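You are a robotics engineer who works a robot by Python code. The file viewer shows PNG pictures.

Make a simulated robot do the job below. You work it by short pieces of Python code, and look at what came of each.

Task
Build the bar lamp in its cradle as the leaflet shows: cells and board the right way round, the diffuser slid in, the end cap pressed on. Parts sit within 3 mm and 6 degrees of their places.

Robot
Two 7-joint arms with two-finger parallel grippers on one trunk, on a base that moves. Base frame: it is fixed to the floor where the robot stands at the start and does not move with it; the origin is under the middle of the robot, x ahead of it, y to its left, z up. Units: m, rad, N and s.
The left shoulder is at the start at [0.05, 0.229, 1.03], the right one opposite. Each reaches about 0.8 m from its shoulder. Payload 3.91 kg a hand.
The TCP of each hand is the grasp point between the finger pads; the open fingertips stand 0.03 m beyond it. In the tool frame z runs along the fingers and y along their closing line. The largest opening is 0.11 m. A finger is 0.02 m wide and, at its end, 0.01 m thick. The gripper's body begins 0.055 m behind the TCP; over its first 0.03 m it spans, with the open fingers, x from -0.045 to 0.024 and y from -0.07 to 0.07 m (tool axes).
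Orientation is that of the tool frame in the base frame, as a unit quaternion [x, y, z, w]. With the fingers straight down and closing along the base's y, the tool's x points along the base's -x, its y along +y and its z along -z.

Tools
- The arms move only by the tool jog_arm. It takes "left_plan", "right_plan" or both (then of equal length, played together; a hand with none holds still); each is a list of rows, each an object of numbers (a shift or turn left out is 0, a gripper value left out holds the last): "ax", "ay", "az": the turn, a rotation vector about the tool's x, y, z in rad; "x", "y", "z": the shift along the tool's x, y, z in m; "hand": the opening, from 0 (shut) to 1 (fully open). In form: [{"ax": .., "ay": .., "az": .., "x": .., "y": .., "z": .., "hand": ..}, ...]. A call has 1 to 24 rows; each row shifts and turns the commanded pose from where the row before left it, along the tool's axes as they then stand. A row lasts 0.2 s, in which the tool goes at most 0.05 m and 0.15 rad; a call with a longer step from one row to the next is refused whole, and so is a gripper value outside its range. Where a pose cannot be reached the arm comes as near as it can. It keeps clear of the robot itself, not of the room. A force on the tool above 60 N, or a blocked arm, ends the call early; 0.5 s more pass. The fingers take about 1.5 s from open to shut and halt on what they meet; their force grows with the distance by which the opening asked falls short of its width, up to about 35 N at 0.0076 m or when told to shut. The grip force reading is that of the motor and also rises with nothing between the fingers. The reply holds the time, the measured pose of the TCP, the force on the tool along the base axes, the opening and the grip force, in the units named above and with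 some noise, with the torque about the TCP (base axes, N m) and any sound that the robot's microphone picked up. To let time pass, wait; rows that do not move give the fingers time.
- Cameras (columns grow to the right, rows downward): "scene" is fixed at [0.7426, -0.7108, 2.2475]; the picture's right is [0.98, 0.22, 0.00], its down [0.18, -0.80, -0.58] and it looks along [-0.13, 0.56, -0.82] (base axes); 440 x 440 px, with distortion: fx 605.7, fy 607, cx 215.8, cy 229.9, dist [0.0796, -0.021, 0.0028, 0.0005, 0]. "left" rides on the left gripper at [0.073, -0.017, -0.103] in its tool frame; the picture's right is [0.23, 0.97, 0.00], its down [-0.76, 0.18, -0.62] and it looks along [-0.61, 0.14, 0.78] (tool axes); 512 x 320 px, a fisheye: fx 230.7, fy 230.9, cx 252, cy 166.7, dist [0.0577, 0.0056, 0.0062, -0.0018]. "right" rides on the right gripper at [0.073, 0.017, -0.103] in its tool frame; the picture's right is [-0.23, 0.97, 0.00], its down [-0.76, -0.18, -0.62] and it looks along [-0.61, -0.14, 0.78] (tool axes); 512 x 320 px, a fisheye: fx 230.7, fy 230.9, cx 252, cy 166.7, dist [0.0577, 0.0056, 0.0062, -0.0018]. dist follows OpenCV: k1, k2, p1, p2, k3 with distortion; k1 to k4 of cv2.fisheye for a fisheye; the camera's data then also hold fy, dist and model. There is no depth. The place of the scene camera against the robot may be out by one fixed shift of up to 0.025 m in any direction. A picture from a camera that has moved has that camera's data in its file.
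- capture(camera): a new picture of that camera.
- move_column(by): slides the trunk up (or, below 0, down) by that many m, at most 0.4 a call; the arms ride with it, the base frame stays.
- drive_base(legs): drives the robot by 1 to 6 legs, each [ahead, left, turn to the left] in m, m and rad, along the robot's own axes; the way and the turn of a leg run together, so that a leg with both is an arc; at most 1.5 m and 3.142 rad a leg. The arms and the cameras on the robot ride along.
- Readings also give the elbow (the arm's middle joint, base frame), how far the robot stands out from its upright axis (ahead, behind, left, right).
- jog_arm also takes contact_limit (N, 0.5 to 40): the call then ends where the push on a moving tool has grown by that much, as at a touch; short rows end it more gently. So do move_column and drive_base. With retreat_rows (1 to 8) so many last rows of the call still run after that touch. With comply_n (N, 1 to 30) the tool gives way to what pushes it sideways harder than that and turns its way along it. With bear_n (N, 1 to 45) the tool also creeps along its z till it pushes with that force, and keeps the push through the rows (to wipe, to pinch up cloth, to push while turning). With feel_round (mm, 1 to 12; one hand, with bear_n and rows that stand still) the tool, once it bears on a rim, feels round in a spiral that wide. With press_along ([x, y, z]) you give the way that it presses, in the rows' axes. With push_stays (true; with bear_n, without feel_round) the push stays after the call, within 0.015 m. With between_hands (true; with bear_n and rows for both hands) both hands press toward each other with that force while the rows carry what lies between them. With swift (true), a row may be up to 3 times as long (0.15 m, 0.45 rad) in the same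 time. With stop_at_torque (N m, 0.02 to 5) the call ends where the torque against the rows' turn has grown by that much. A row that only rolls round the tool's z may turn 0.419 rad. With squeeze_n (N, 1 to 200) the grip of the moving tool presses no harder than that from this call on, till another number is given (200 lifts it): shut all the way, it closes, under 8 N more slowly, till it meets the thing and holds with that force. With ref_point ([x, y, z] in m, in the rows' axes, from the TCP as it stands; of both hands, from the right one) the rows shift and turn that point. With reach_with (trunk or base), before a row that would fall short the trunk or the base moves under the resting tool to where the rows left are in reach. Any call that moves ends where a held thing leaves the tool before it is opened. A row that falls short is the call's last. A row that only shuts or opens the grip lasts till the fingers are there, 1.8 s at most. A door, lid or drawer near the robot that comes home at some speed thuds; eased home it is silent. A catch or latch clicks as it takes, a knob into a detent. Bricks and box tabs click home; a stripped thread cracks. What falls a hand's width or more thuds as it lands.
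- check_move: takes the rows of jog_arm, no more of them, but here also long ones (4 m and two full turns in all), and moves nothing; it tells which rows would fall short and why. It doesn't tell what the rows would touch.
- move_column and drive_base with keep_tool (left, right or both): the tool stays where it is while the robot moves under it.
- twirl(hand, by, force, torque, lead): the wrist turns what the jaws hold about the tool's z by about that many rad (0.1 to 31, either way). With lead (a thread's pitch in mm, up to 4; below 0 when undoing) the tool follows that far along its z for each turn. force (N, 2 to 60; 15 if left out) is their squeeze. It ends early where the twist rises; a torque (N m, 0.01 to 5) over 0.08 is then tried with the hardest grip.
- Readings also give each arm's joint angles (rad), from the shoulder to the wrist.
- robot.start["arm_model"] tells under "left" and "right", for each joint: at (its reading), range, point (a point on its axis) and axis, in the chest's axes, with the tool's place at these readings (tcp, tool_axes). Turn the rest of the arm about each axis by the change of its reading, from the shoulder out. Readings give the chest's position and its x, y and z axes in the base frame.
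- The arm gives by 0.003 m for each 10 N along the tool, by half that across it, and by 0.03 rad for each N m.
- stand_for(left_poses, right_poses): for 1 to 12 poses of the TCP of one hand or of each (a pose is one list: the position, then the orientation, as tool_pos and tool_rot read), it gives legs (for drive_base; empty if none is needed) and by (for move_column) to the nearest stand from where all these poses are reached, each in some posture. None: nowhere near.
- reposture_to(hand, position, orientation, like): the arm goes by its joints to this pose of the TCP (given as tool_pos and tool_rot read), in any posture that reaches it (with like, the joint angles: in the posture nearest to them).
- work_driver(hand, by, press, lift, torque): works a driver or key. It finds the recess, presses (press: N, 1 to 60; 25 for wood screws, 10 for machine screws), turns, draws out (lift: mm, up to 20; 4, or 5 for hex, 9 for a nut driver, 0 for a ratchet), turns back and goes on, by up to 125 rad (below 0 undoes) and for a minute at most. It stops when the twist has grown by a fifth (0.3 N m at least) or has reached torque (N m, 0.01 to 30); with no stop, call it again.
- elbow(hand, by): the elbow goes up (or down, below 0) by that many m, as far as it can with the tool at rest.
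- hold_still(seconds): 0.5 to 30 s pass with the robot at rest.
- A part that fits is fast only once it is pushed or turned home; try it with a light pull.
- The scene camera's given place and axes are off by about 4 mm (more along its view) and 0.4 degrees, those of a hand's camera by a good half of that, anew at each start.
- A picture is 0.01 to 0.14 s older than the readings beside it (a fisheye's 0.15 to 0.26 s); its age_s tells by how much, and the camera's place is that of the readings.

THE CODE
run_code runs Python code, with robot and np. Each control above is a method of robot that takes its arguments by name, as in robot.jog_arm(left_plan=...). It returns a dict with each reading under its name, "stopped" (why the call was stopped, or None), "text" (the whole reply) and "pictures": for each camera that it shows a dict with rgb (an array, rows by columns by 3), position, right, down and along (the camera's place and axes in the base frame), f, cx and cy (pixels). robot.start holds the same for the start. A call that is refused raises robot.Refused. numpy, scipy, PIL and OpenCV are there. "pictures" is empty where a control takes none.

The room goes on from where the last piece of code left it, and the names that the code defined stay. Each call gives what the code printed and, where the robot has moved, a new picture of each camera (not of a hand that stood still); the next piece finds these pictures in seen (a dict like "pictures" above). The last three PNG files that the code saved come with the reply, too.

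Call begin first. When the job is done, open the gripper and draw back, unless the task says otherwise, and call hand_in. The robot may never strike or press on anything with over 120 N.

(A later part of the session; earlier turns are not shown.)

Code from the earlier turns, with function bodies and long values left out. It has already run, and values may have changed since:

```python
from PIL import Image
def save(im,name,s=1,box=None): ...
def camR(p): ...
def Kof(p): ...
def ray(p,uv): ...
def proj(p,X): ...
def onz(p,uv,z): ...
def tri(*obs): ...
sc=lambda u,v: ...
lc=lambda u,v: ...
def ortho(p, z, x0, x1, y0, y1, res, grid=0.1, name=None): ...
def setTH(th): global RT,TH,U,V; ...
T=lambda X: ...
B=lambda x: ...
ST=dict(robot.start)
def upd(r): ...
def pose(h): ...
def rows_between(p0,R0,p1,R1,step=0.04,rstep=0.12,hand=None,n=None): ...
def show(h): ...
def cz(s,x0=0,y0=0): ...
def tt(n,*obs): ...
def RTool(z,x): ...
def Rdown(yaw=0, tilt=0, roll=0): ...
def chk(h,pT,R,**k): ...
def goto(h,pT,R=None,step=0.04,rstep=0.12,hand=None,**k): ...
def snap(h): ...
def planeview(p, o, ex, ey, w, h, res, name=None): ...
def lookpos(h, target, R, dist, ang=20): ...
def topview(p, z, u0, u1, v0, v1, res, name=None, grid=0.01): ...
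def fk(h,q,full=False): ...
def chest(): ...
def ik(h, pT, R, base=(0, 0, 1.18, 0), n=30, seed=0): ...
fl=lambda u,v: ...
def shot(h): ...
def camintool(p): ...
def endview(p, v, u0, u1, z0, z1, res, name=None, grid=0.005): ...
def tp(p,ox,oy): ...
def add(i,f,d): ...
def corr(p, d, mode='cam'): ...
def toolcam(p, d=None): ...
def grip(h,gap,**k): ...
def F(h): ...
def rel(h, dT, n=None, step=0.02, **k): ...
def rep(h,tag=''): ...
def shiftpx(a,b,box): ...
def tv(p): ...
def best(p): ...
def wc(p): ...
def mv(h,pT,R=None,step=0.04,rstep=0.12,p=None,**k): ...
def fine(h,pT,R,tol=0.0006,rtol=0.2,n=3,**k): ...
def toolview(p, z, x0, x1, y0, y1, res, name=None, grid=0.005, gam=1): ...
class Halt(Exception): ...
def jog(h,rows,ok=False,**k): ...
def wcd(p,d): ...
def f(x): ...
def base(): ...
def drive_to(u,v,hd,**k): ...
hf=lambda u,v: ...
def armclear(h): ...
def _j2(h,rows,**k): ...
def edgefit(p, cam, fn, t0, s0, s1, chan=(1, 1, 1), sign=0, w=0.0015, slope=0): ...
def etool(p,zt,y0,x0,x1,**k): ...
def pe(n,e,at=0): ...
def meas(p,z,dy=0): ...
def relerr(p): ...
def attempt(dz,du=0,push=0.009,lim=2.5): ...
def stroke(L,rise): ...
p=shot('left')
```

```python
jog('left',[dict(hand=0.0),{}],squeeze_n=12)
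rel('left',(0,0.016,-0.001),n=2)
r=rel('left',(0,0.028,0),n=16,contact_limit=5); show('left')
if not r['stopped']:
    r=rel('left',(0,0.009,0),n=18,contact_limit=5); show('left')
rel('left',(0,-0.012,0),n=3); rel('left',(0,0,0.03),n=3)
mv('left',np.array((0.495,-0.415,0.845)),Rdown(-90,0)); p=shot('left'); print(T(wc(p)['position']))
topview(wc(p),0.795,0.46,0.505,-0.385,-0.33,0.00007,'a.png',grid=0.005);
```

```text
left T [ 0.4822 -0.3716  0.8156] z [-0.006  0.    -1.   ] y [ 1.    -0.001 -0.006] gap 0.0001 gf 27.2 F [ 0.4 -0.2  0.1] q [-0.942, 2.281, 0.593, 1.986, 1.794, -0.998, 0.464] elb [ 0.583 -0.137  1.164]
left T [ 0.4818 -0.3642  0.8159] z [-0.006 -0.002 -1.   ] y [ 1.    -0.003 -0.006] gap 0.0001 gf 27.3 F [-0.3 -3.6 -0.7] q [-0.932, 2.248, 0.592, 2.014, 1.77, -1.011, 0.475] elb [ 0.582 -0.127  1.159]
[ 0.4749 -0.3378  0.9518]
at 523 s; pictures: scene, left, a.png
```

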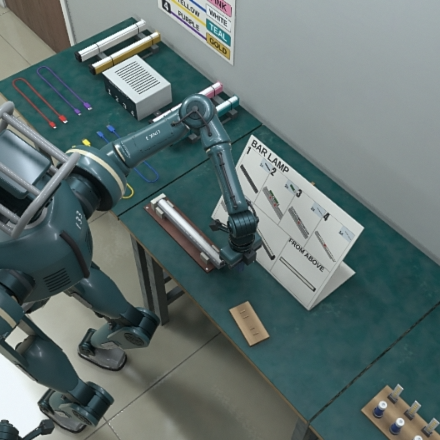

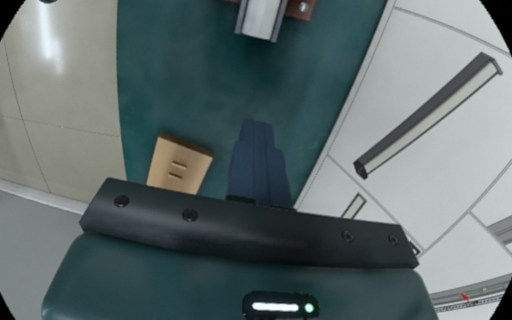

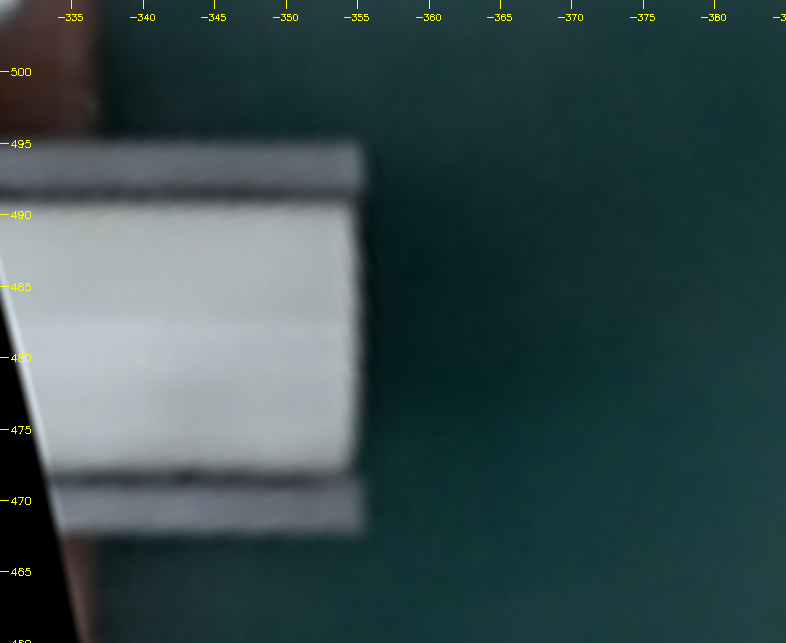

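```python
rel('left',(-0.04,0,0.05),step=0.03)
r=upd(robot.move_column(by=0.12)); print(r['stopped'],ST['chest position']); show('left')
u0,v0,h0=base(); zc=ST['chest position'][2]
pT=np.array((0.47,-0.25,1.02)); Rn=Rdown(-90,0)
o=ik('left',pT,Rn,(u0,v0,zc,h0),n=40); o=[x for x in o if x[1][5]<0 and -2<x[1][2]<0 and x[1][4]>0 and x[1][0]>0.5]
for x in o: print(round(x[0],2),x[1].round(2),x[2].round(3))
q1=o[0][1]; q0=np.array(ST['left_joint angles']); c,Rc=chest()
for a in np.linspace(0,1,9):
    t,Rt,pts,_=fk('left',q0+(q1-q0)*a,True); print(T(c+Rc@t).round(3),T(Rc@Rt[:,2]).round(2),T(c+Rc@pts[3]).round(3))
```

```text
None [0.1208, -0.0024, 1.1737]
left T [ 0.4536 -0.4146  1.0148] z [ 0.006  0.002 -1.   ] y [ 1.    -0.003  0.006] gap 0.0001 gf 27.5 F [-0.3  0.7  0.7] q [-0.866, 2.398, 0.749, 1.89, 1.983, -1.169, 0.454] elb [ 0.56  -0.158  1.315]
0.11 [ 1.13  1.47 -0.96  2.4   1.67 -1.72  0.53] [0.603 0.016 1.164]
0.11 [ 1.85  1.49 -1.71  2.4   1.69 -1.65  0.52] [0.602 0.019 1.184]
[ 0.454 -0.414  1.015] [ 0.01  0.   -1.  ] [ 0.559 -0.156  1.316]
[ 0.518 -0.367  1.044] [ 0.11  0.01 -0.99] [ 0.564 -0.094  1.335]
[ 0.558 -0.317  1.061] [ 0.14  0.03 -0.99] [ 0.566 -0.035  1.334]
[ 0.574 -0.272  1.062] [ 0.12  0.03 -0.99] [0.568 0.014 1.315]
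[ 0.571 -0.242  1.052] [ 0.07  0.03 -1.  ] [0.571 0.05  1.284]
[ 0.554 -0.229  1.037] [ 0.01  0.02 -1.  ] [0.577 0.067 1.246]
[ 0.528 -0.229  1.024] [-0.03  0.01 -1.  ] [0.585 0.066 1.209]
[ 0.499 -0.238  1.019] [-0.04  0.   -1.  ] [0.594 0.048 1.18 ]
[ 0.47  -0.249  1.02 ] [-0.  0. -1.] [0.603 0.017 1.164]
at 526 s; pictures: scene, right, left
```

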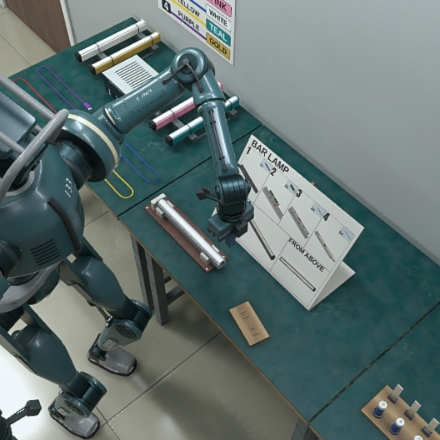

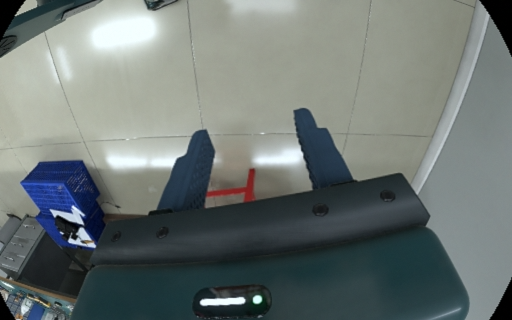

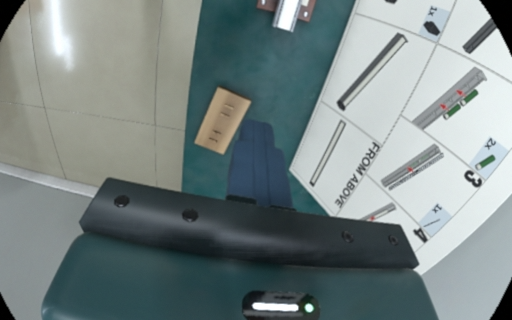

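```python
r=upd(robot.reposture_to(hand='left',position=B(pT).tolist(),orientation=Rn.as_quat().tolist(),like=[1.3,1.3,-1.1,2.35,1.6,-1.75,0.5])); print(r['stopped']); show('left')
grip('left',0.07)
mv('left',np.array((0.60,-0.15,1.0)),Rdown(-60,0)); show('left')
mv('left',np.array((0.70,-0.05,0.93)),Rdown(-10,0)); show('left')
KV=[]
for pT_,R in (((0.755,-0.035,0.84),Rdown(15,0)),((0.82,-0.02,0.84),Rdown(15,0)),((0.755,-0.035,0.84),Rdown(-75,0))):
    chk('left',pT_,R); mv('left',np.array(pT_),R); p=shot('left'); KV.append(p); print(T(wc(p)['position']),armclear('left')); show('left')
ims=[topview(wc(p),0.78,0.72,0.79,-0.065,-0.005,0.00012,grid=0.005) for p in KV]
im=np.hstack(ims); Image.fromarray(np.clip((im/255.)**0.6*300,0,255).astype(np.uint8)).save('a.png')
```

```text
None
left T [ 0.4699 -0.25    1.0218] z [-0.001 -0.003 -1.   ] y [ 1.    -0.001 -0.001] gap 0.0001 gf 27.0 F [-0.  -0.6 -0.3] q [1.112, 1.466, -0.946, 2.398, 1.663, -1.717, 0.531] elb [0.604 0.016 1.164]
left T [ 0.5998 -0.1486  0.9993] z [ 0.001 -0.004 -1.   ] y [ 0.864  0.504 -0.002] gap 0.07 gf 0.0 F [-0.3 -0.6  0. ] q [1.026, 2.005, -1.129, 2.199, 1.716, -1.389, 0.365] elb [0.535 0.14  1.239]
left T [ 0.7011 -0.0524  0.9309] z [ 0.001  0.009 -1.   ] y [0.174 0.985 0.009] gap 0.07 gf 0.1 F [ 0.3  0.3 -0.3] q [1.0, 2.061, -1.466, 1.829, 1.73, -1.122, 0.749] elb [0.519 0.153 1.25 ]
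every row is in reach
[ 0.6863 -0.074   0.9439] forearm 0.153 hand 0.152
left T [ 0.7551 -0.0357  0.8397] z [-0.001  0.003 -1.   ] y [-0.262  0.965  0.003] gap 0.07 gf 0.1 F [ 0.8 -0.2  0.6] q [0.956, 1.834, -1.677, 1.48, 1.838, -0.897, 0.986] elb [0.56  0.108 1.211]
every row is in reach
[ 0.752  -0.0588  0.9458] forearm 0.187 hand 0.186
left T [ 0.8194 -0.0206  0.8408] z [-0.005 -0.002 -1.   ] y [-0.259  0.966 -0.001] gap 0.07 gf 0.1 F [-0.4 -0.7  0.1] q [0.984, 1.689, -1.688, 1.101, 2.005, -0.998, 0.717] elb [0.581 0.075 1.189]
every row is in reach
[0.7161 0.0334 0.9433] forearm 0.153 hand 0.152
left T [ 0.7544 -0.0346  0.8384] z [ 0.001  0.003 -1.   ] y [0.965 0.261 0.002] gap 0.07 gf 0.1 F [0.5 1.1 0.4] q [0.988, 1.84, -1.693, 1.482, 1.826, -0.915, -0.585] elb [0.559 0.106 1.208]
at 545 s; pictures: scene, left, a.png
```

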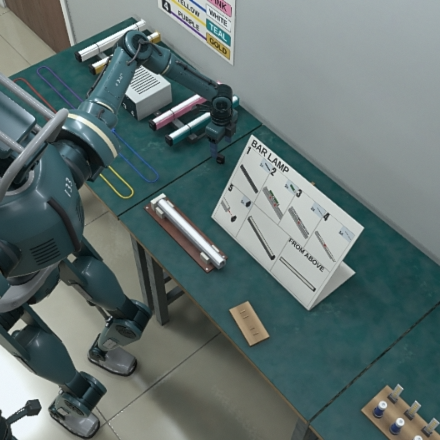

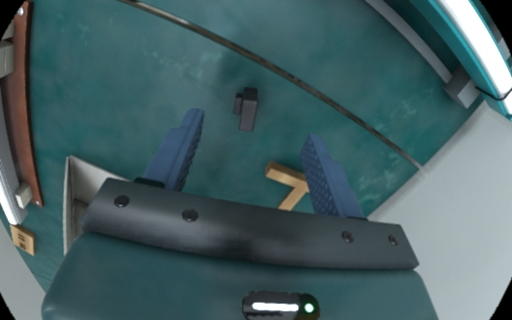

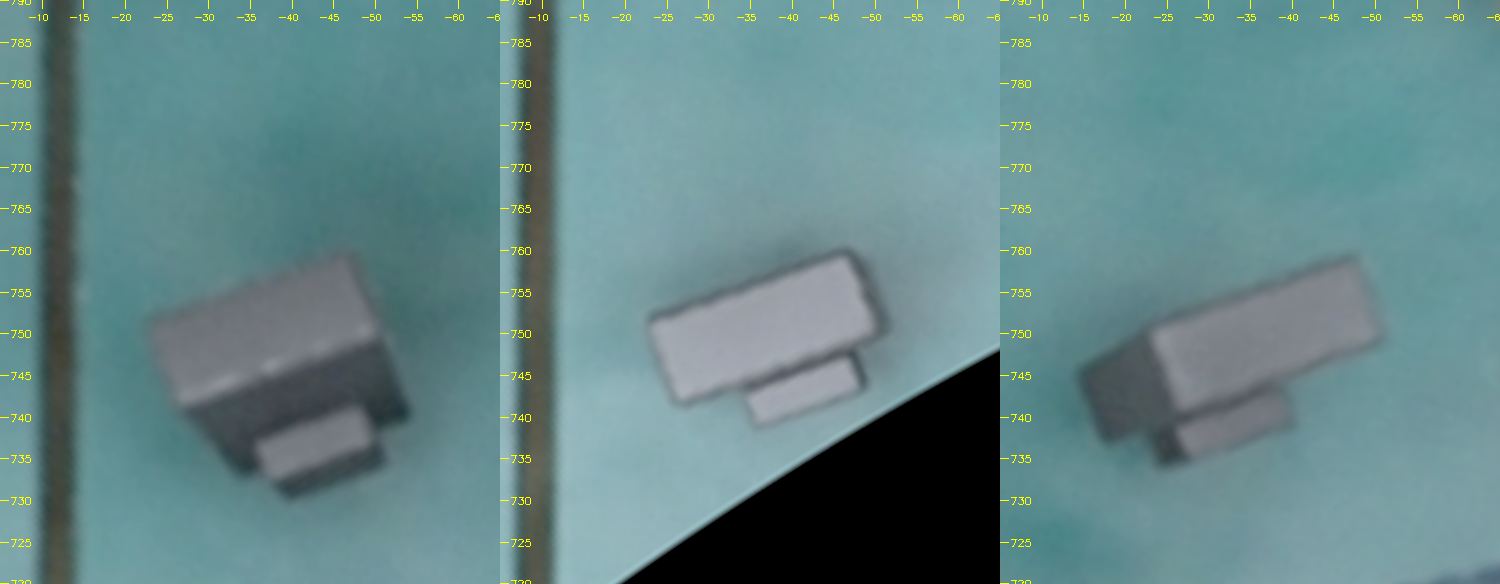

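```python
W=[wc(p) for p in KV]
kp=lambda i,c,r:(W[i],proj(W[i],B((0.79-r*0.00012,-0.005-c*0.00012,0.78))))
for n,o in (('top back L',[(0,148,318),(1,148,317),(2,148,327)]),('top back R',[(0,350,250),(1,352,247),(2,358,254)]),('top front R',[(0,380,333),(1,384,332),(2,386,340)]),('top front L',[(0,178,408),(1,178,406),(2,181,412)]),
 ('plug top front L',[(0,273,479),(1,258,428),(2,188,462)]),('plug top front R',[(0,378,444),(1,364,388),(2,296,424)]),('plug bot front L',[(0,288,498),(2,160,467)]),('cap bot front L',[(0,240,475),(2,105,443)])):
    tt(n,*[kp(*x) for x in o])
r=upd(robot.elbow(hand='left',by=-0.15)); show('left'); print(armclear('left'))
Rk=Rdown(19,25); pt=lookpos('left',(0.748,-0.038,0.765),Rk,0.185,22); print(pt); chk('left',pt,Rk)
```

```text
top back L [ 0.7515 -0.0228  0.7799] [array([ 0.2, -0.4]), array([ 0.3, -0.6]), array([0.9, 0.4])]
top back R [ 0.7597 -0.0473  0.7808] [array([-0.3,  0. ]), array([ 0.4, -0.8]), array([0.6, 0. ])]
top front R [ 0.7497 -0.051   0.7806] [array([-0.2, -0.3]), array([ 0.6, -0.5]), array([0.7, 0.2])]
top front L [ 0.7409 -0.0265  0.7803] [array([-0. , -0.1]), array([ 0.2, -0.5]), array([0.6, 0.1])]
plug top front L [ 0.737  -0.0339  0.7631] [array([ 0.3, -0.2]), array([-0.1, -0.5]), array([0.6, 0.3])]
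plug top front R [ 0.742  -0.0479  0.7631] [array([-0. ,  0.1]), array([ 0.1, -0.9]), array([0.6, 0. ])]
plug bot front L [ 0.7372 -0.0338  0.753 ] [array([ 0.2, -0.2]), array([0.2, 0.2])]
cap bot front L [ 0.7408 -0.0267  0.7513] [array([ 0.3, -0.3]), array([0.3, 0.3])]
left T [ 0.7544 -0.0346  0.8382] z [-0.001  0.002 -1.   ] y [ 0.965  0.261 -0.   ] gap 0.07 gf 0.1 F [ 0.9  0.4 -0.1] q [2.323, 2.129, -2.304, 1.482, 1.204, -1.484, -0.618] elb [0.512 0.142 1.061]
forearm 0.153 hand 0.152
[ 0.7238 -0.0463  0.8287]
every row is in reach
at 547 s; pictures: scene
```

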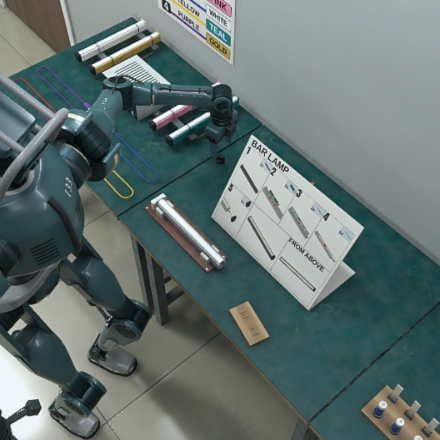

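```python
mv('left',np.array((0.75,-0.04,0.86)),Rdown(19,0))
Rk=Rdown(19,40); pt=lookpos('left',(0.744,-0.040,0.762),Rk,0.175,22); print(pt)
r=chk('left',pt,Rk)
if 'every row' in r['text']:
    mv('left',pt,Rk,step=0.02); p=shot('left'); KV.append(p); show('left')
    a=np.radians(19); ex=np.array([np.sin(a),-np.cos(a),0])
    im=planeview(wc(p),(0.7395,-0.0409,0.767),ex,(0,0,-1),0.05,0.05,0.00006)
    Image.fromarray(np.clip((im/255.)**0.55*330,0,255).astype(np.uint8)).save('a.png')
Rg=Rdown(19,0)
cc=np.array([0.7504,-0.0369,0]); dirx=T(Rg.apply([1,0,0]))
tg=cc-dirx*0.006; print(tg)
mv('left',np.array((0.745,-0.04,0.85)),Rg)
grip('left',0.042)
p=fine('left',(tg[0],tg[1],0.822),Rg,n=2,step=0.015); show('left')
toolview(p,T(best(p)[0])[2]-0.7805,-0.03,0.04,-0.035,0.035,0.0001,'b.png',gam=0.55);
```

```text
[ 0.7134 -0.0505  0.8122]
every row is in reach
left T [ 0.7131 -0.0509  0.8141] z [ 0.607  0.209 -0.767] y [-0.326  0.945 -0.001] gap 0.07 gf 0.0 F [-0.1 -0.1  0.9] q [2.4, 2.477, -2.56, 1.977, 0.161, -1.386, 1.442] elb [0.427 0.156 0.99 ]
[ 0.7561 -0.0349  0.    ]
fine 2 [0.1 0.7 1.4] [ 0.03 -0.11  0.05] F [ 0.2  0.8 -0.4]
left T [ 0.7561 -0.0331  0.8235] z [ 0.001  0.002 -1.   ] y [-0.327  0.945  0.002] gap 0.0418 gf 0.0 F [ 0.2  0.8 -0.4] q [2.424, 2.168, -2.358, 1.447, 1.136, -1.494, 0.99] elb [0.509 0.133 1.047]
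at 561 s; pictures: scene, left, a.png, b.png
```

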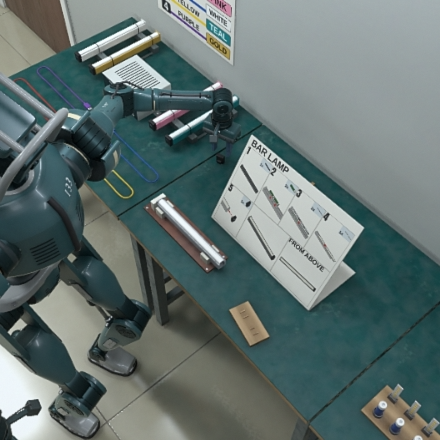

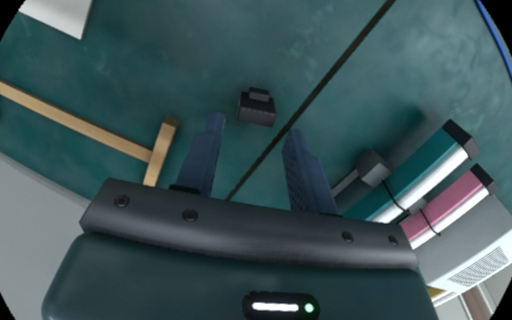

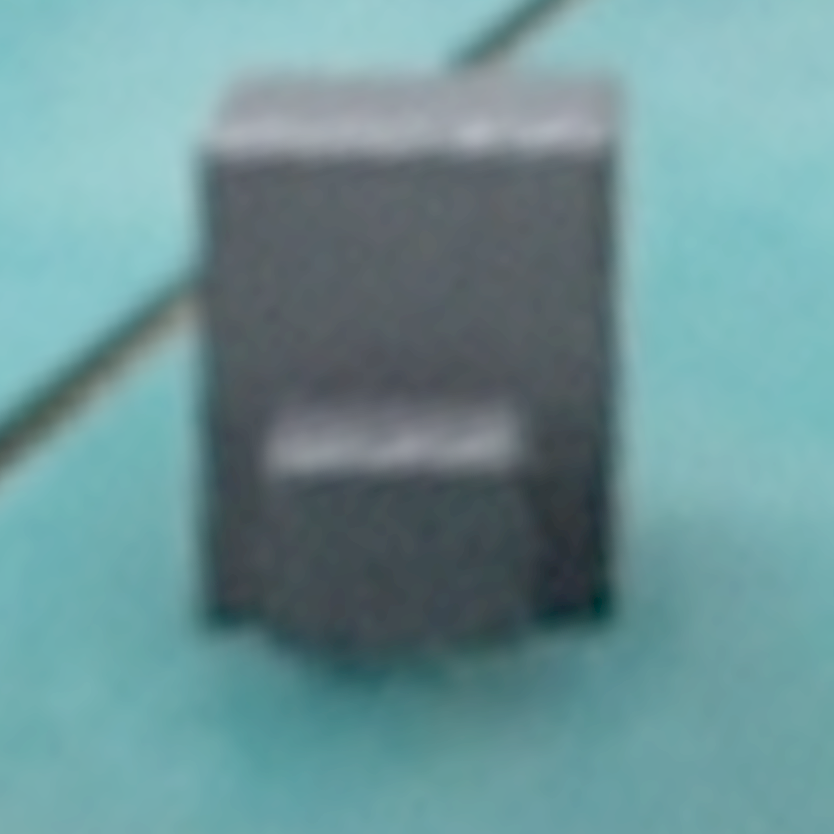

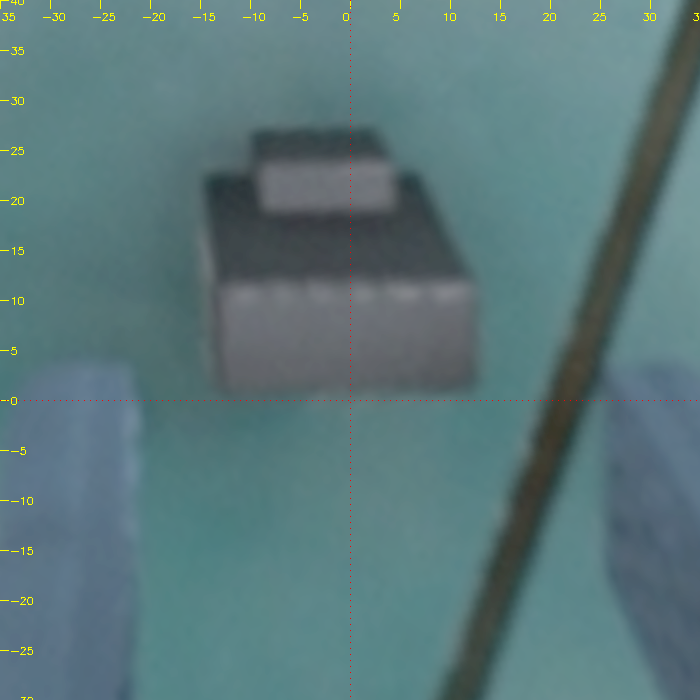

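```python
pos,R=best(p); tgt=T(pos+R.apply([0.0005,-0.0004,0]))
mv('left',np.array((tgt[0],tgt[1],0.792)),Rg,step=0.01,p=p)
mv('left',np.array((tgt[0],tgt[1],0.7845)),Rg,step=0.002,contact_limit=3)
p=shot('left'); print(T(best(p)[0]),F('left'))
r=jog('left',[dict(hand=0.0),{},{}],squeeze_n=35); show('left')
p=shot('left'); kg0=p; zk=T(best(p)[0])[2]; print(T(best(p)[0]),T(p['tp']),np.degrees(T((best(p)[1]*Rg.inv()).as_rotvec())))
a=toolview(p,zk-0.7631,-0.01,0.035,-0.025,0.025,0.00008,gam=0.55)
rel('left',(0,0,0.01),n=3); upd(robot.hold_still(seconds=2)); p=shot('left'); kg1=p; show('left')
b=toolview(p,zk-0.7631,-0.01,0.035,-0.025,0.025,0.00008,gam=0.55)
Image.fromarray(np.hstack([a,b])).save('a.png')
```

```text
[ 0.7553 -0.035   0.7853] [0.72   0.0391 1.4   ]
left T [ 0.7563 -0.0347  0.7848] z [-0.005 -0.003 -1.   ] y [-0.325  0.946 -0.001] gap 0.0264 gf 35.2 F [-0.4  0.1  0.5] q [2.482, 2.175, -2.482, 1.367, 1.134, -1.396, 0.967] elb [0.511 0.125 1.036]
[ 0.7554 -0.0352  0.7854] [ 0.7563 -0.0347  0.7848] [-0.2387  0.1826  0.0098]
left T [ 0.7558 -0.0348  0.7945] z [-0.005 -0.003 -1.   ] y [-0.325  0.946 -0.001] gap 0.0264 gf 34.8 F [-0.1 -0.2 -0.1] q [2.475, 2.178, -2.445, 1.388, 1.126, -1.431, 0.969] elb [0.508 0.127 1.034]
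at 569 s; pictures: scene, left, a.png
```

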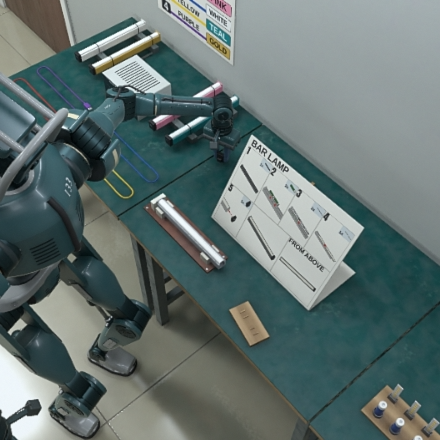

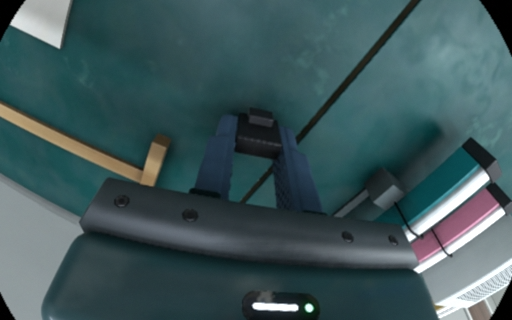

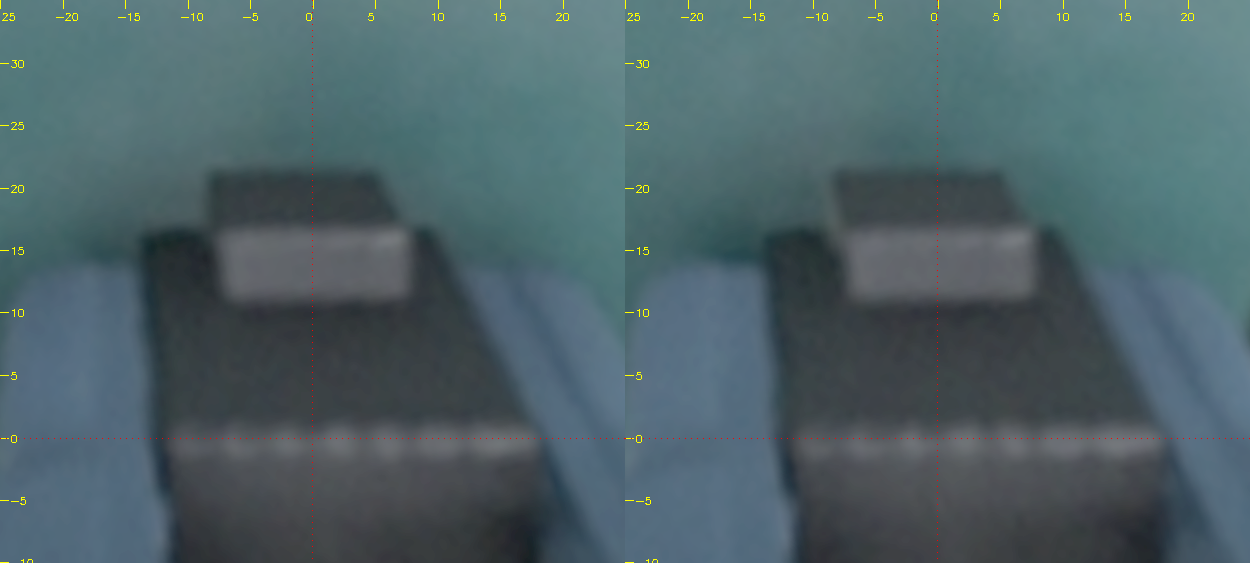

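```python
rel('left',(0,0,0.08),step=0.02)
mv('left',np.array((0.66,-0.05,0.98)),Rdown(-40,0),step=0.025,rstep=0.1); show('left')
mv('left',np.array((0.58,-0.12,1.0)),Rdown(-80,0),step=0.025,rstep=0.1); show('left')
u0,v0,h0=base(); zc=ST['chest position'][2]
pT=np.array((0.48,-0.33,0.98)); Rn=Rdown(-90,0)
o=ik('left',pT,Rn,(u0,v0,zc,h0),n=50); o=[x for x in o if x[1][5]<0 and -2<x[1][2]<0 and x[1][4]>0 and x[1][0]>0.5 and x[1][1]<1.5]
for x in o: print(round(x[0],2),x[1].round(2),x[2].round(3))
q1=o[0][1]; q0=np.array(ST['left_joint angles']); c,Rc=chest()
for a in np.linspace(0,1,9):
    t,Rt,pts,_=fk('left',q0+(q1-q0)*a,True); print(T(c+Rc@t).round(3),T(Rc@Rt[:,2]).round(2),T(c+Rc@pts[3]).round(3))
```

```text
left T [ 0.6611 -0.05    0.9807] z [ 0.006  0.003 -1.   ] y [0.643 0.766 0.006] gap 0.0264 gf 35.3 F [-1.7 -0.7  0. ] q [1.876, 2.199, -1.726, 2.021, 1.445, -1.733, 0.304] elb [0.485 0.192 1.123]
left T [ 0.5787 -0.1196  0.9988] z [-0.004  0.    -1.   ] y [ 0.985  0.173 -0.004] gap 0.0264 gf 34.3 F [0.5 0.2 0.4] q [1.765, 2.077, -1.635, 2.3, 1.574, -1.712, 0.005] elb [0.513 0.173 1.146]
0.36 [ 1.49  1.24 -1.5   2.16  1.55 -1.58  0.53] [ 0.613 -0.061  1.167]
0.36 [ 1.87  1.22 -1.94  2.16  1.61 -1.45  0.53] [ 0.612 -0.062  1.206]
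0.3 [ 1.15  1.21 -1.11  2.16  1.48 -1.7   0.52] [ 0.611 -0.062  1.132]
0.01 [ 0.68  1.   -0.52  2.16  1.32 -2.    0.47] [ 0.587 -0.076  1.05 ]
[ 0.581 -0.12   1.001] [-0. -0. -1.] [0.512 0.169 1.149]
[ 0.582 -0.146  1.003] [ 0.02  0.01 -1.  ] [0.535 0.147 1.158]
[ 0.58  -0.173  1.004] [ 0.03  0.02 -1.  ] [0.555 0.123 1.166]
[ 0.573 -0.2    1.004] [ 0.04  0.02 -1.  ] [0.572 0.096 1.172]
[ 0.563 -0.228  1.001] [ 0.05  0.02 -1.  ] [0.587 0.067 1.175]
[ 0.548 -0.255  0.998] [ 0.05  0.01 -1.  ] [0.599 0.037 1.176]
[ 0.529 -0.281  0.993] [ 0.04  0.01 -1.  ] [0.607 0.005 1.176]
[ 0.507 -0.306  0.987] [ 0.02  0.   -1.  ] [ 0.612 -0.027  1.172]
[ 0.481 -0.329  0.98 ] [ 0.  0. -1.] [ 0.613 -0.059  1.167]
at 576 s; pictures: scene, left
```

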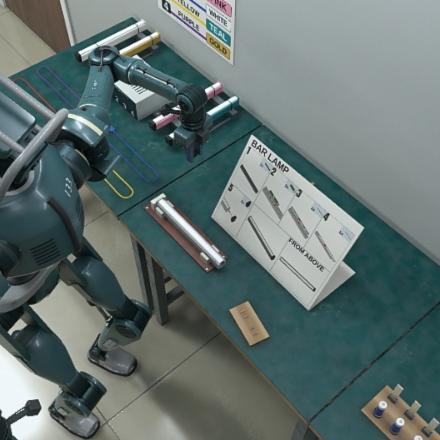

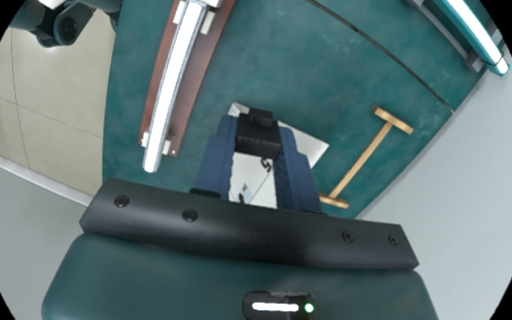

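```python
r=upd(robot.reposture_to(hand='left',position=B(pT).tolist(),orientation=Rn.as_quat().tolist(),like=[1.3,1.23,-1.3,2.16,1.5,-1.65,0.52])); print(r['stopped']); show('left')
mv('left',np.array((0.4813,-0.385,0.85)),Rn,step=0.025); show('left')
mv('left',np.array((0.4813,-0.382,0.815)),Rn,step=0.012)
p=fine('left',(0.4813,-0.379,0.8052),Rn,n=2,step=0.005); show('left')
z=T(best(p)[0])[2]
a=toolview(p,0.0222,-0.005,0.075,-0.03,0.03,0.0001,gam=0.55); b=toolview(p,z-0.794,-0.005,0.075,-0.03,0.03,0.0001,gam=0.55)
Image.fromarray(np.hstack([a,b])).save('a.png')
```

```text
None
left T [ 0.4793 -0.3297  0.9802] z [ 0.001  0.004 -1.   ] y [1.    0.003 0.001] gap 0.0264 gf 35.1 F [-0.4  0.1  0.1] q [1.337, 1.216, -1.309, 2.145, 1.529, -1.653, 0.524] elb [ 0.612 -0.061  1.144]
left T [ 0.4805 -0.3862  0.8506] z [-0.001 -0.004 -1.   ] y [ 1.    -0.001 -0.001] gap 0.0264 gf 35.0 F [ 0.9 -0.9 -0.1] q [1.117, 1.007, -1.424, 1.859, 1.269, -1.405, 0.466] elb [ 0.595 -0.114  1.092]
fine 1 [ 0.5  0.2 -0.5] [0.04 0.12 0.09] F [ 0.4 -0.4  0. ]
left T [ 0.4828 -0.379   0.8042] z [-0.003  0.001 -1.   ] y [ 1.     0.001 -0.003] gap 0.0264 gf 35.2 F [ 0.4 -0.4  0. ] q [1.068, 0.988, -1.496, 1.806, 1.218, -1.306, 0.464] elb [ 0.594 -0.113  1.08 ]
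at 584 s; pictures: scene, left, a.png
```

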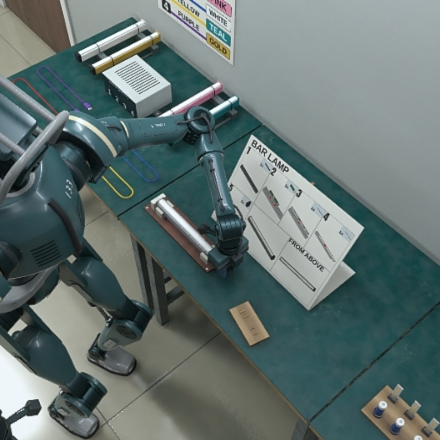

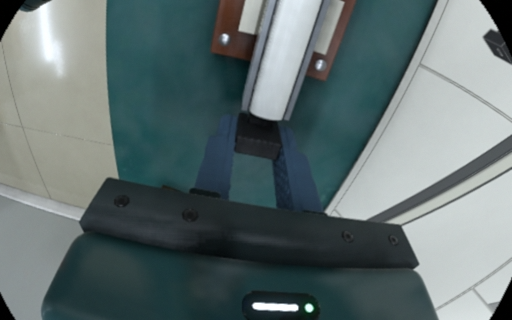

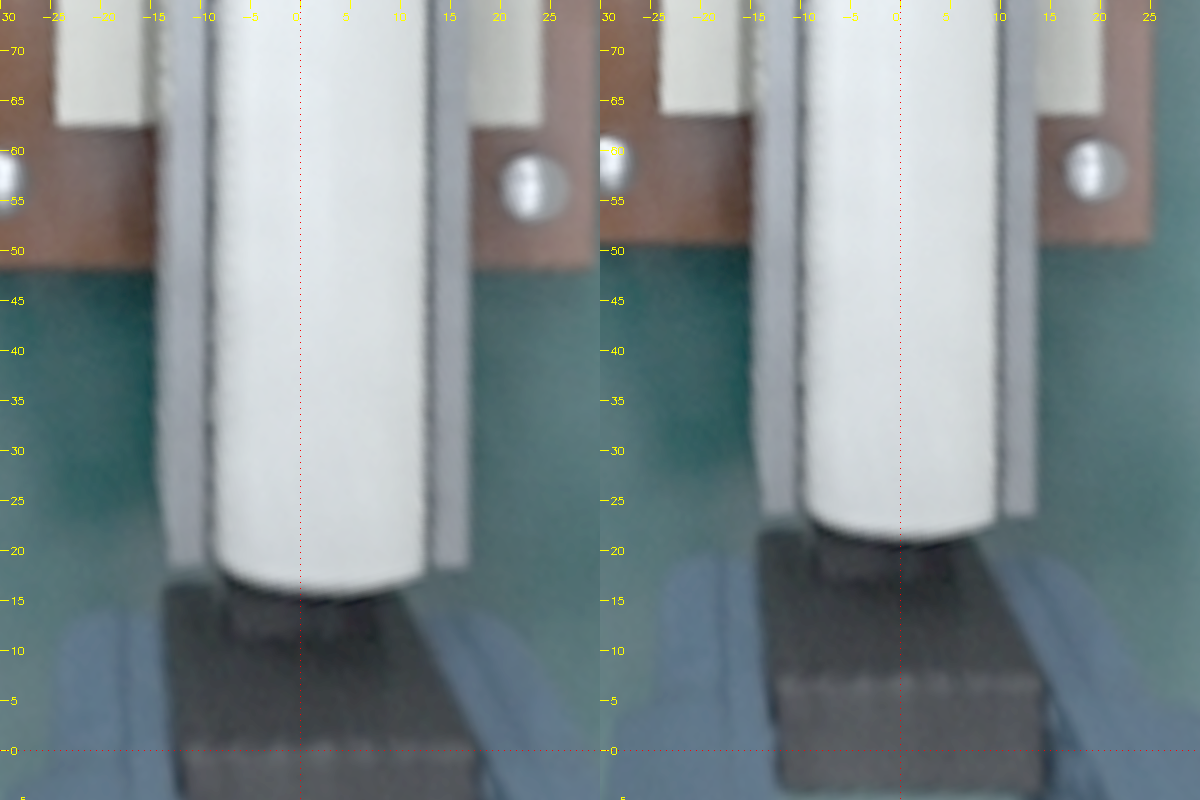

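```python
rel('left',(-0.0003,0.004,0.0006),n=3)
r=rel('left',(0,0.010,0),n=22,contact_limit=5); print(r['text'][-300:])
p=shot('left'); z=T(best(p)[0])[2]; print(T(best(p)[0]),F('left'),T(ST['left_wrist_torque']))
toolview(p,z-0.794,-0.01,0.04,-0.025,0.025,0.00006,'a.png',gam=0.55,grid=0.002);
```

```text
STOPPED stopped in row 22 (left hand): the force on the tool changed by as much as was asked; the commanded pose now lies on the row's line, as far along as the tool got
osition: [0.1216, -0.0018, 1.1689]
chest axes: [[0.9691, -0.2465, -0.0001], [0.2465, 0.9691, 0.0], [0.0001, -0.0001, 1.0]]
stops so far: 1
stopped in row 22 (left hand): the force on the tool changed by as much as was asked; the commanded pose now lies on the row's line, as far along as the tool got
[ 0.4818 -0.3673  0.8054] [ 0.1595 -0.3802  0.    ] [-0.05    0.0001 -0.01  ]
at 591 s; pictures: scene, left, a.png
```

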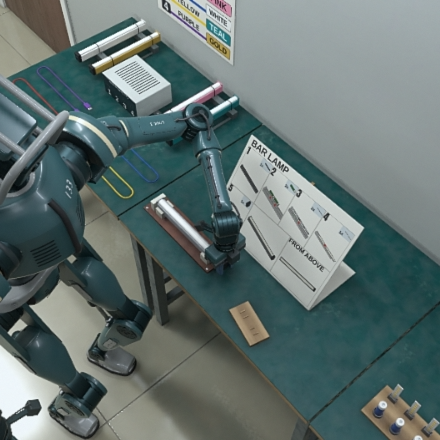

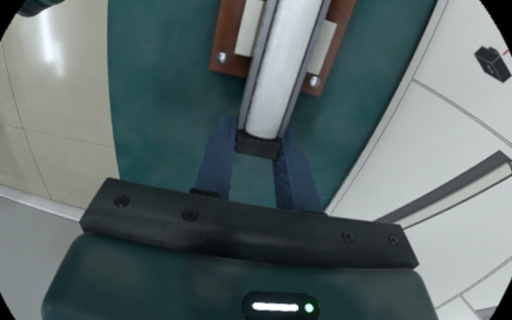

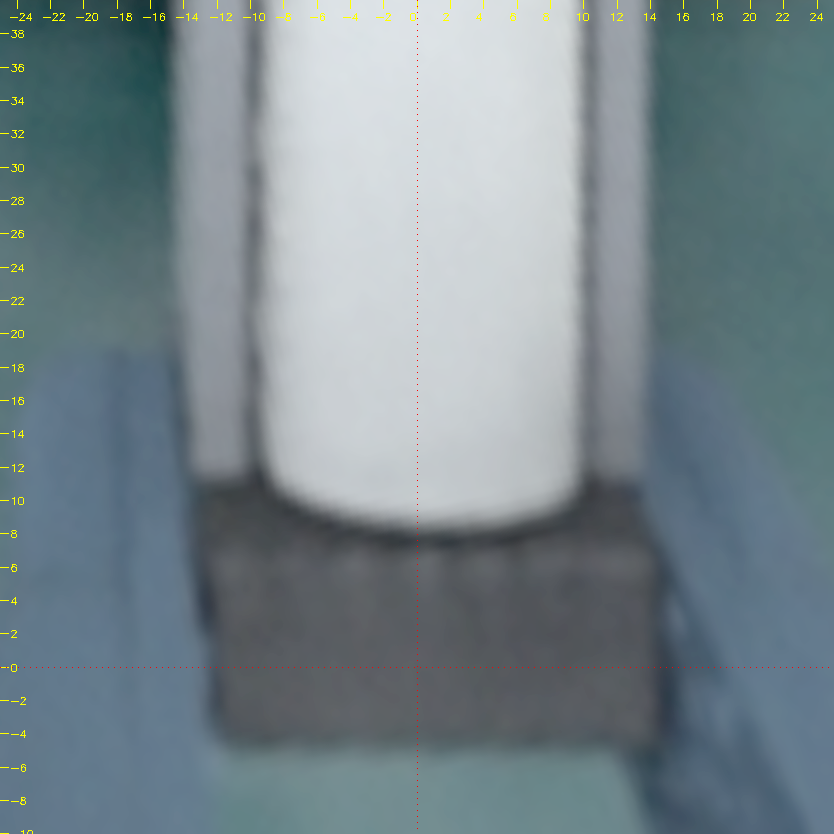

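```python
def tail(r): print([l for l in r['text'].split('\n') if not any(l.startswith(s) for s in ('time_s','left_','right_','trunk','robot x','stands','chest','left joints'))])
r=rel('left',(0,0.006,0),n=24,contact_limit=20); tail(r); show('left')
r=upd(robot.hold_still(seconds=1.0)); tail(r); print(F('left'),T(ST['left_wrist_torque']))
p=shot('left'); z=T(best(p)[0])[2]; print(T(best(p)[0]),F('left'))
toolview(p,z-0.794,-0.01,0.04,-0.025,0.025,0.00006,'a.png',gam=0.55,grid=0.002);
```

```text
['heard: snap']
['heard: snap', 'stops so far: 1']
left T [ 0.4815 -0.3675  0.8051] z [-0.001 -0.009 -1.   ] y [ 1.     0.001 -0.001] gap 0.0264 gf 35.1 F [  0.3 -13.   -1. ] q [1.052, 1.033, -1.492, 1.866, 1.199, -1.292, 0.478] elb [ 0.599 -0.1    1.085]
['stops so far: 1']
[ -0.0556 -12.7799  -1.    ] [-0.142   0.0062 -0.08  ]
[ 0.4826 -0.3667  0.8062] [  0.206  -11.4603   0.3   ]
at 597 s; pictures: scene, a.png
```

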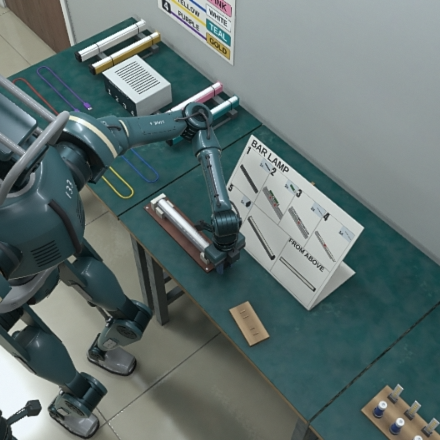

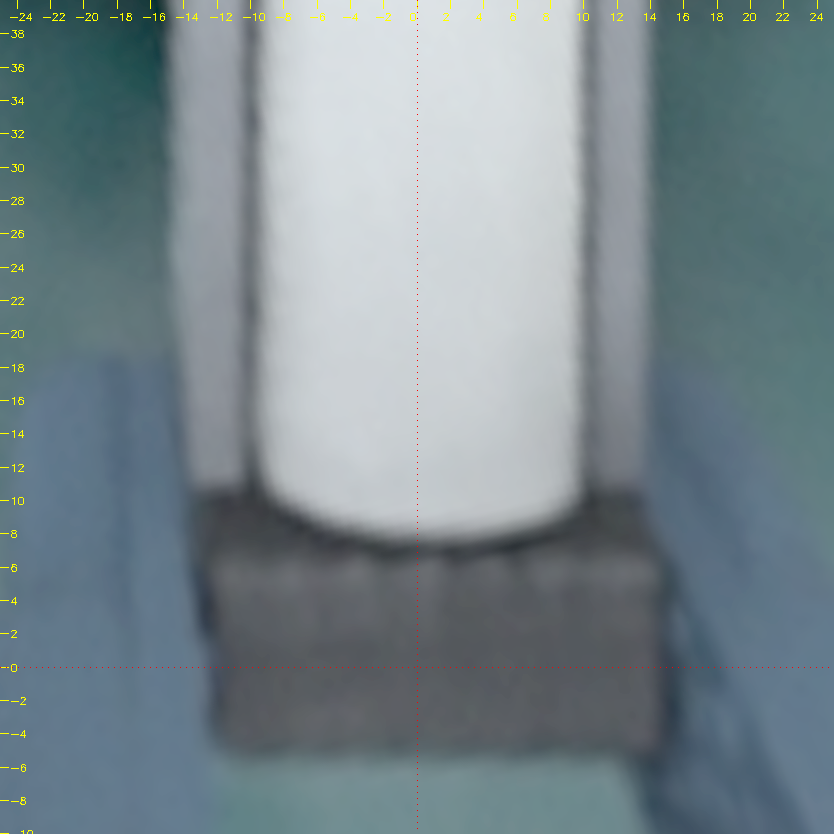

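```python
for i in range(8):
    r=rel('left',(0,-0.001,0),n=2); r=upd(robot.hold_still(seconds=0.7)); f_=F('left'); print(i,T(pose('left')[0]),f_.round(1))
    if f_[1]>0.9 or i>=5: break
p=shot('left'); z=T(best(p)[0])[2]
a=toolview(p,z-0.794,-0.01,0.06,-0.03,0.03,0.0001,gam=0.55)
Image.fromarray(a).save('a.png')
```

```text
0 [ 0.4814 -0.3676  0.8053] [-0.3 -8.6 -0.3]
1 [ 0.4816 -0.3677  0.8047] [-0.2 -7.6 -0.4]
2 [ 0.4819 -0.3661  0.8063] [ 0.5 -4.6 -0.5]
3 [ 0.4811 -0.3671  0.8052] [ 0.1 -3.1 -0.3]
4 [ 0.4808 -0.3671  0.805 ] [ 1.1 -2.   0.1]
5 [ 0.4808 -0.3671  0.8046] [ 0.8 -1.  -0.2]
at 606 s; pictures: scene, a.png
```

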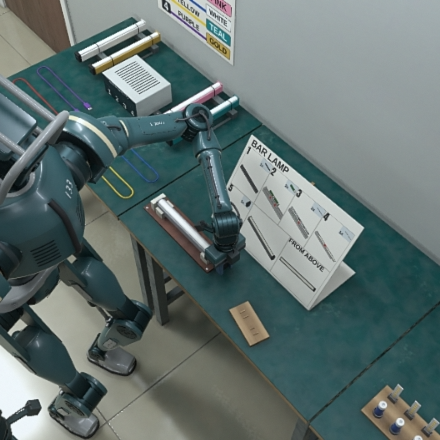

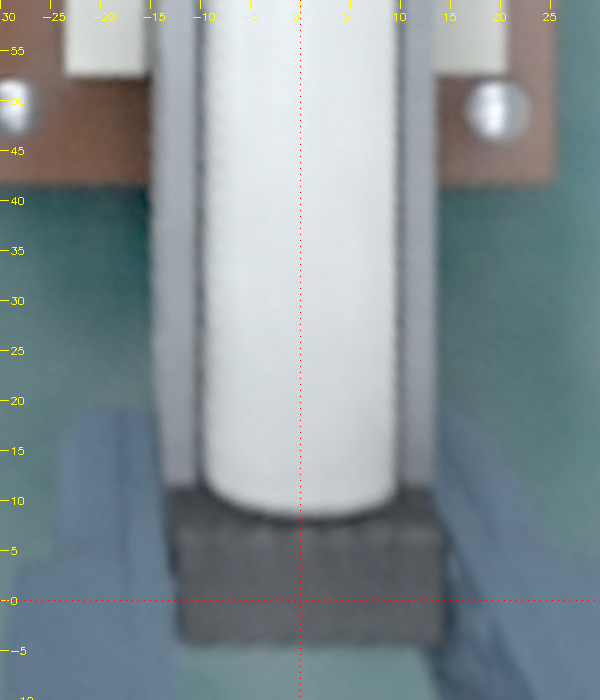

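```python
n=0
for i in range(3):
    rel('left',(0,-0.001,0),n=2); n+=1; r=upd(robot.hold_still(seconds=0.8)); tail(r); f_=F('left'); print(i,T(pose('left')[0]),f_.round(1))
    if f_[1]>1.8: break
p=shot('left'); z=T(best(p)[0])[2]
a=toolview(p,z-0.794,-0.01,0.06,-0.03,0.03,0.0001,gam=0.55)
rel('left',(0,0.001*n,0),n=2*n); upd(robot.hold_still(seconds=0.8)); print(F('left').round(1))
r=jog('left',[dict(hand=0.05/0.11),{},{}],ok=True); tail(r)
p=shot('left'); z=T(best(p)[0])[2]
b=toolview(p,z-0.794,-0.01,0.06,-0.03,0.03,0.0001,gam=0.55)
Image.fromarray(np.hstack([a,b])).save('a.png')
rel('left',(0,-0.004,0.045),n=5); show('left')
```

```text
['stops so far: 1']
0 [ 0.4806 -0.368   0.8053] [ 0.6  1.  -0.8]
['stops so far: 1']
1 [ 0.4805 -0.3687  0.8033] [2.3 1.6 1.3]
['stops so far: 1']
2 [ 0.4804 -0.3692  0.8047] [-0.4 -0.9 -0.2]
[ 1.1  0.4 -0.7]
['stops so far: 1']
left T [ 0.4816 -0.3709  0.8498] z [-0.001  0.002 -1.   ] y [ 1.    -0.003 -0.001] gap 0.05 gf 0.1 F [-0.8  1.1  0.3] q [1.119, 1.049, -1.438, 1.913, 1.272, -1.403, 0.478] elb [ 0.601 -0.101  1.097]
at 616 s; pictures: scene, left, a.png
```

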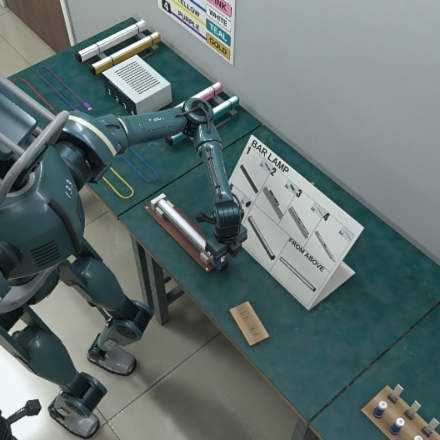

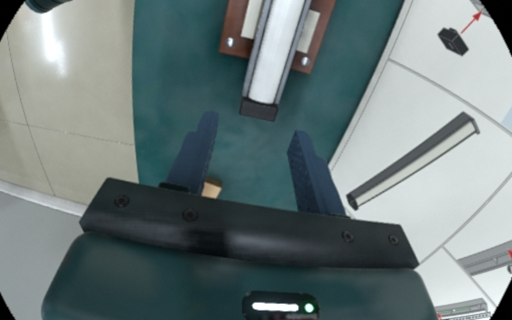

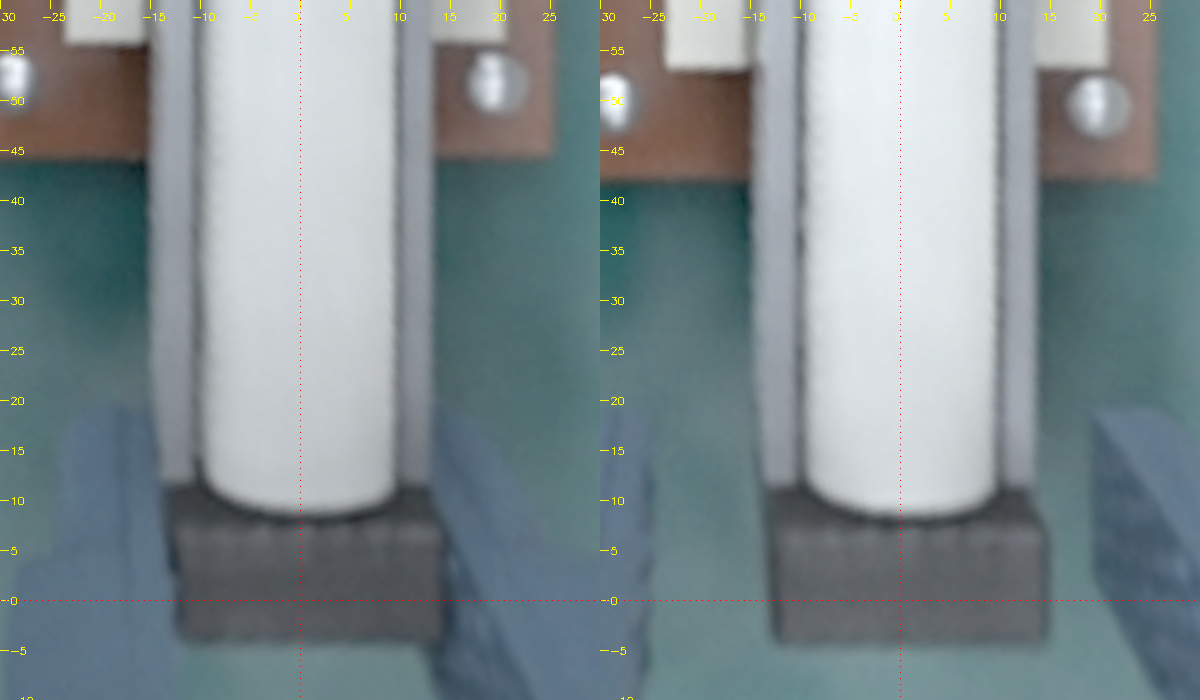

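```python
mv('left',np.array((0.4813,-0.392,0.85)),Rn)
jog('left',[dict(hand=0.0),{}],squeeze_n=12)
mv('left',np.array((0.4813,-0.386,0.805)),Rn,step=0.012)
rel('left',(0,0.004,0),n=2,contact_limit=5)
r=rel('left',(0,0.010,0),n=20,contact_limit=5); tail(r); show('left')
rel('left',(0,-0.012,0),n=3); rel('left',(0,0,0.05),n=3)
grip('left',0.10)
FV=[]
mv('left',np.array((0.50,-0.40,0.85)),Rn); p=shot('left'); FV.append(p)
a=topview(wc(p),0.797,0.455,0.51,-0.385,-0.325,0.0001,grid=0.005)
Rs=Rdown(0,25); pt=lookpos('left',(0.47,-0.345,0.785),Rs,0.19,25); print(pt)
mv('left',np.array((0.46,-0.345,0.88)),Rdown(0,0))
r=chk('left',pt,Rs)
if 'every row' in r['text']:
    mv('left',pt,Rs,step=0.02); p=shot('left'); FV.append(p); show('left')
    b=planeview(wc(p),(0.4678,-0.34,0.785),(0,-1,0),(0,0,-1),0.09,0.055,0.0001)
    Image.fromarray(np.clip((np.hstack([a,b[:a.shape[0]]])/255.)**0.7*280,0,255).astype(np.uint8)).save('a.png')
```

```text
STOPPED stopped in row 17 (left hand): the force on the tool changed by as much as was asked; the commanded pose now lies on the row's line, as far along as the tool got
['stops so far: 1', "stopped in row 17 (left hand): the force on the tool changed by as much as was asked; the commanded pose now lies on the row's line, as far along as the tool got"]
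left T [ 0.482  -0.3774  0.8052] z [ 0.004 -0.007 -1.   ] y [1.    0.004 0.004] gap 0.0 gf 4.9 F [-0.1 -1.2 -0.6] q [1.038, 0.997, -1.457, 1.824, 1.194, -1.318, 0.471] elb [ 0.594 -0.109  1.078]
[ 0.4341 -0.345   0.8446]
every row is in reach
left T [ 0.4353 -0.3461  0.8446] z [ 0.416  0.002 -0.909] y [-0.001  1.     0.001] gap 0.0996 gf 0.1 F [-0.   0.2  0.4] q [1.03, 0.853, -1.499, 2.133, 0.82, -1.808, 2.449] elb [ 0.578 -0.147  1.055]
at 638 s; pictures: scene, left, a.png
```

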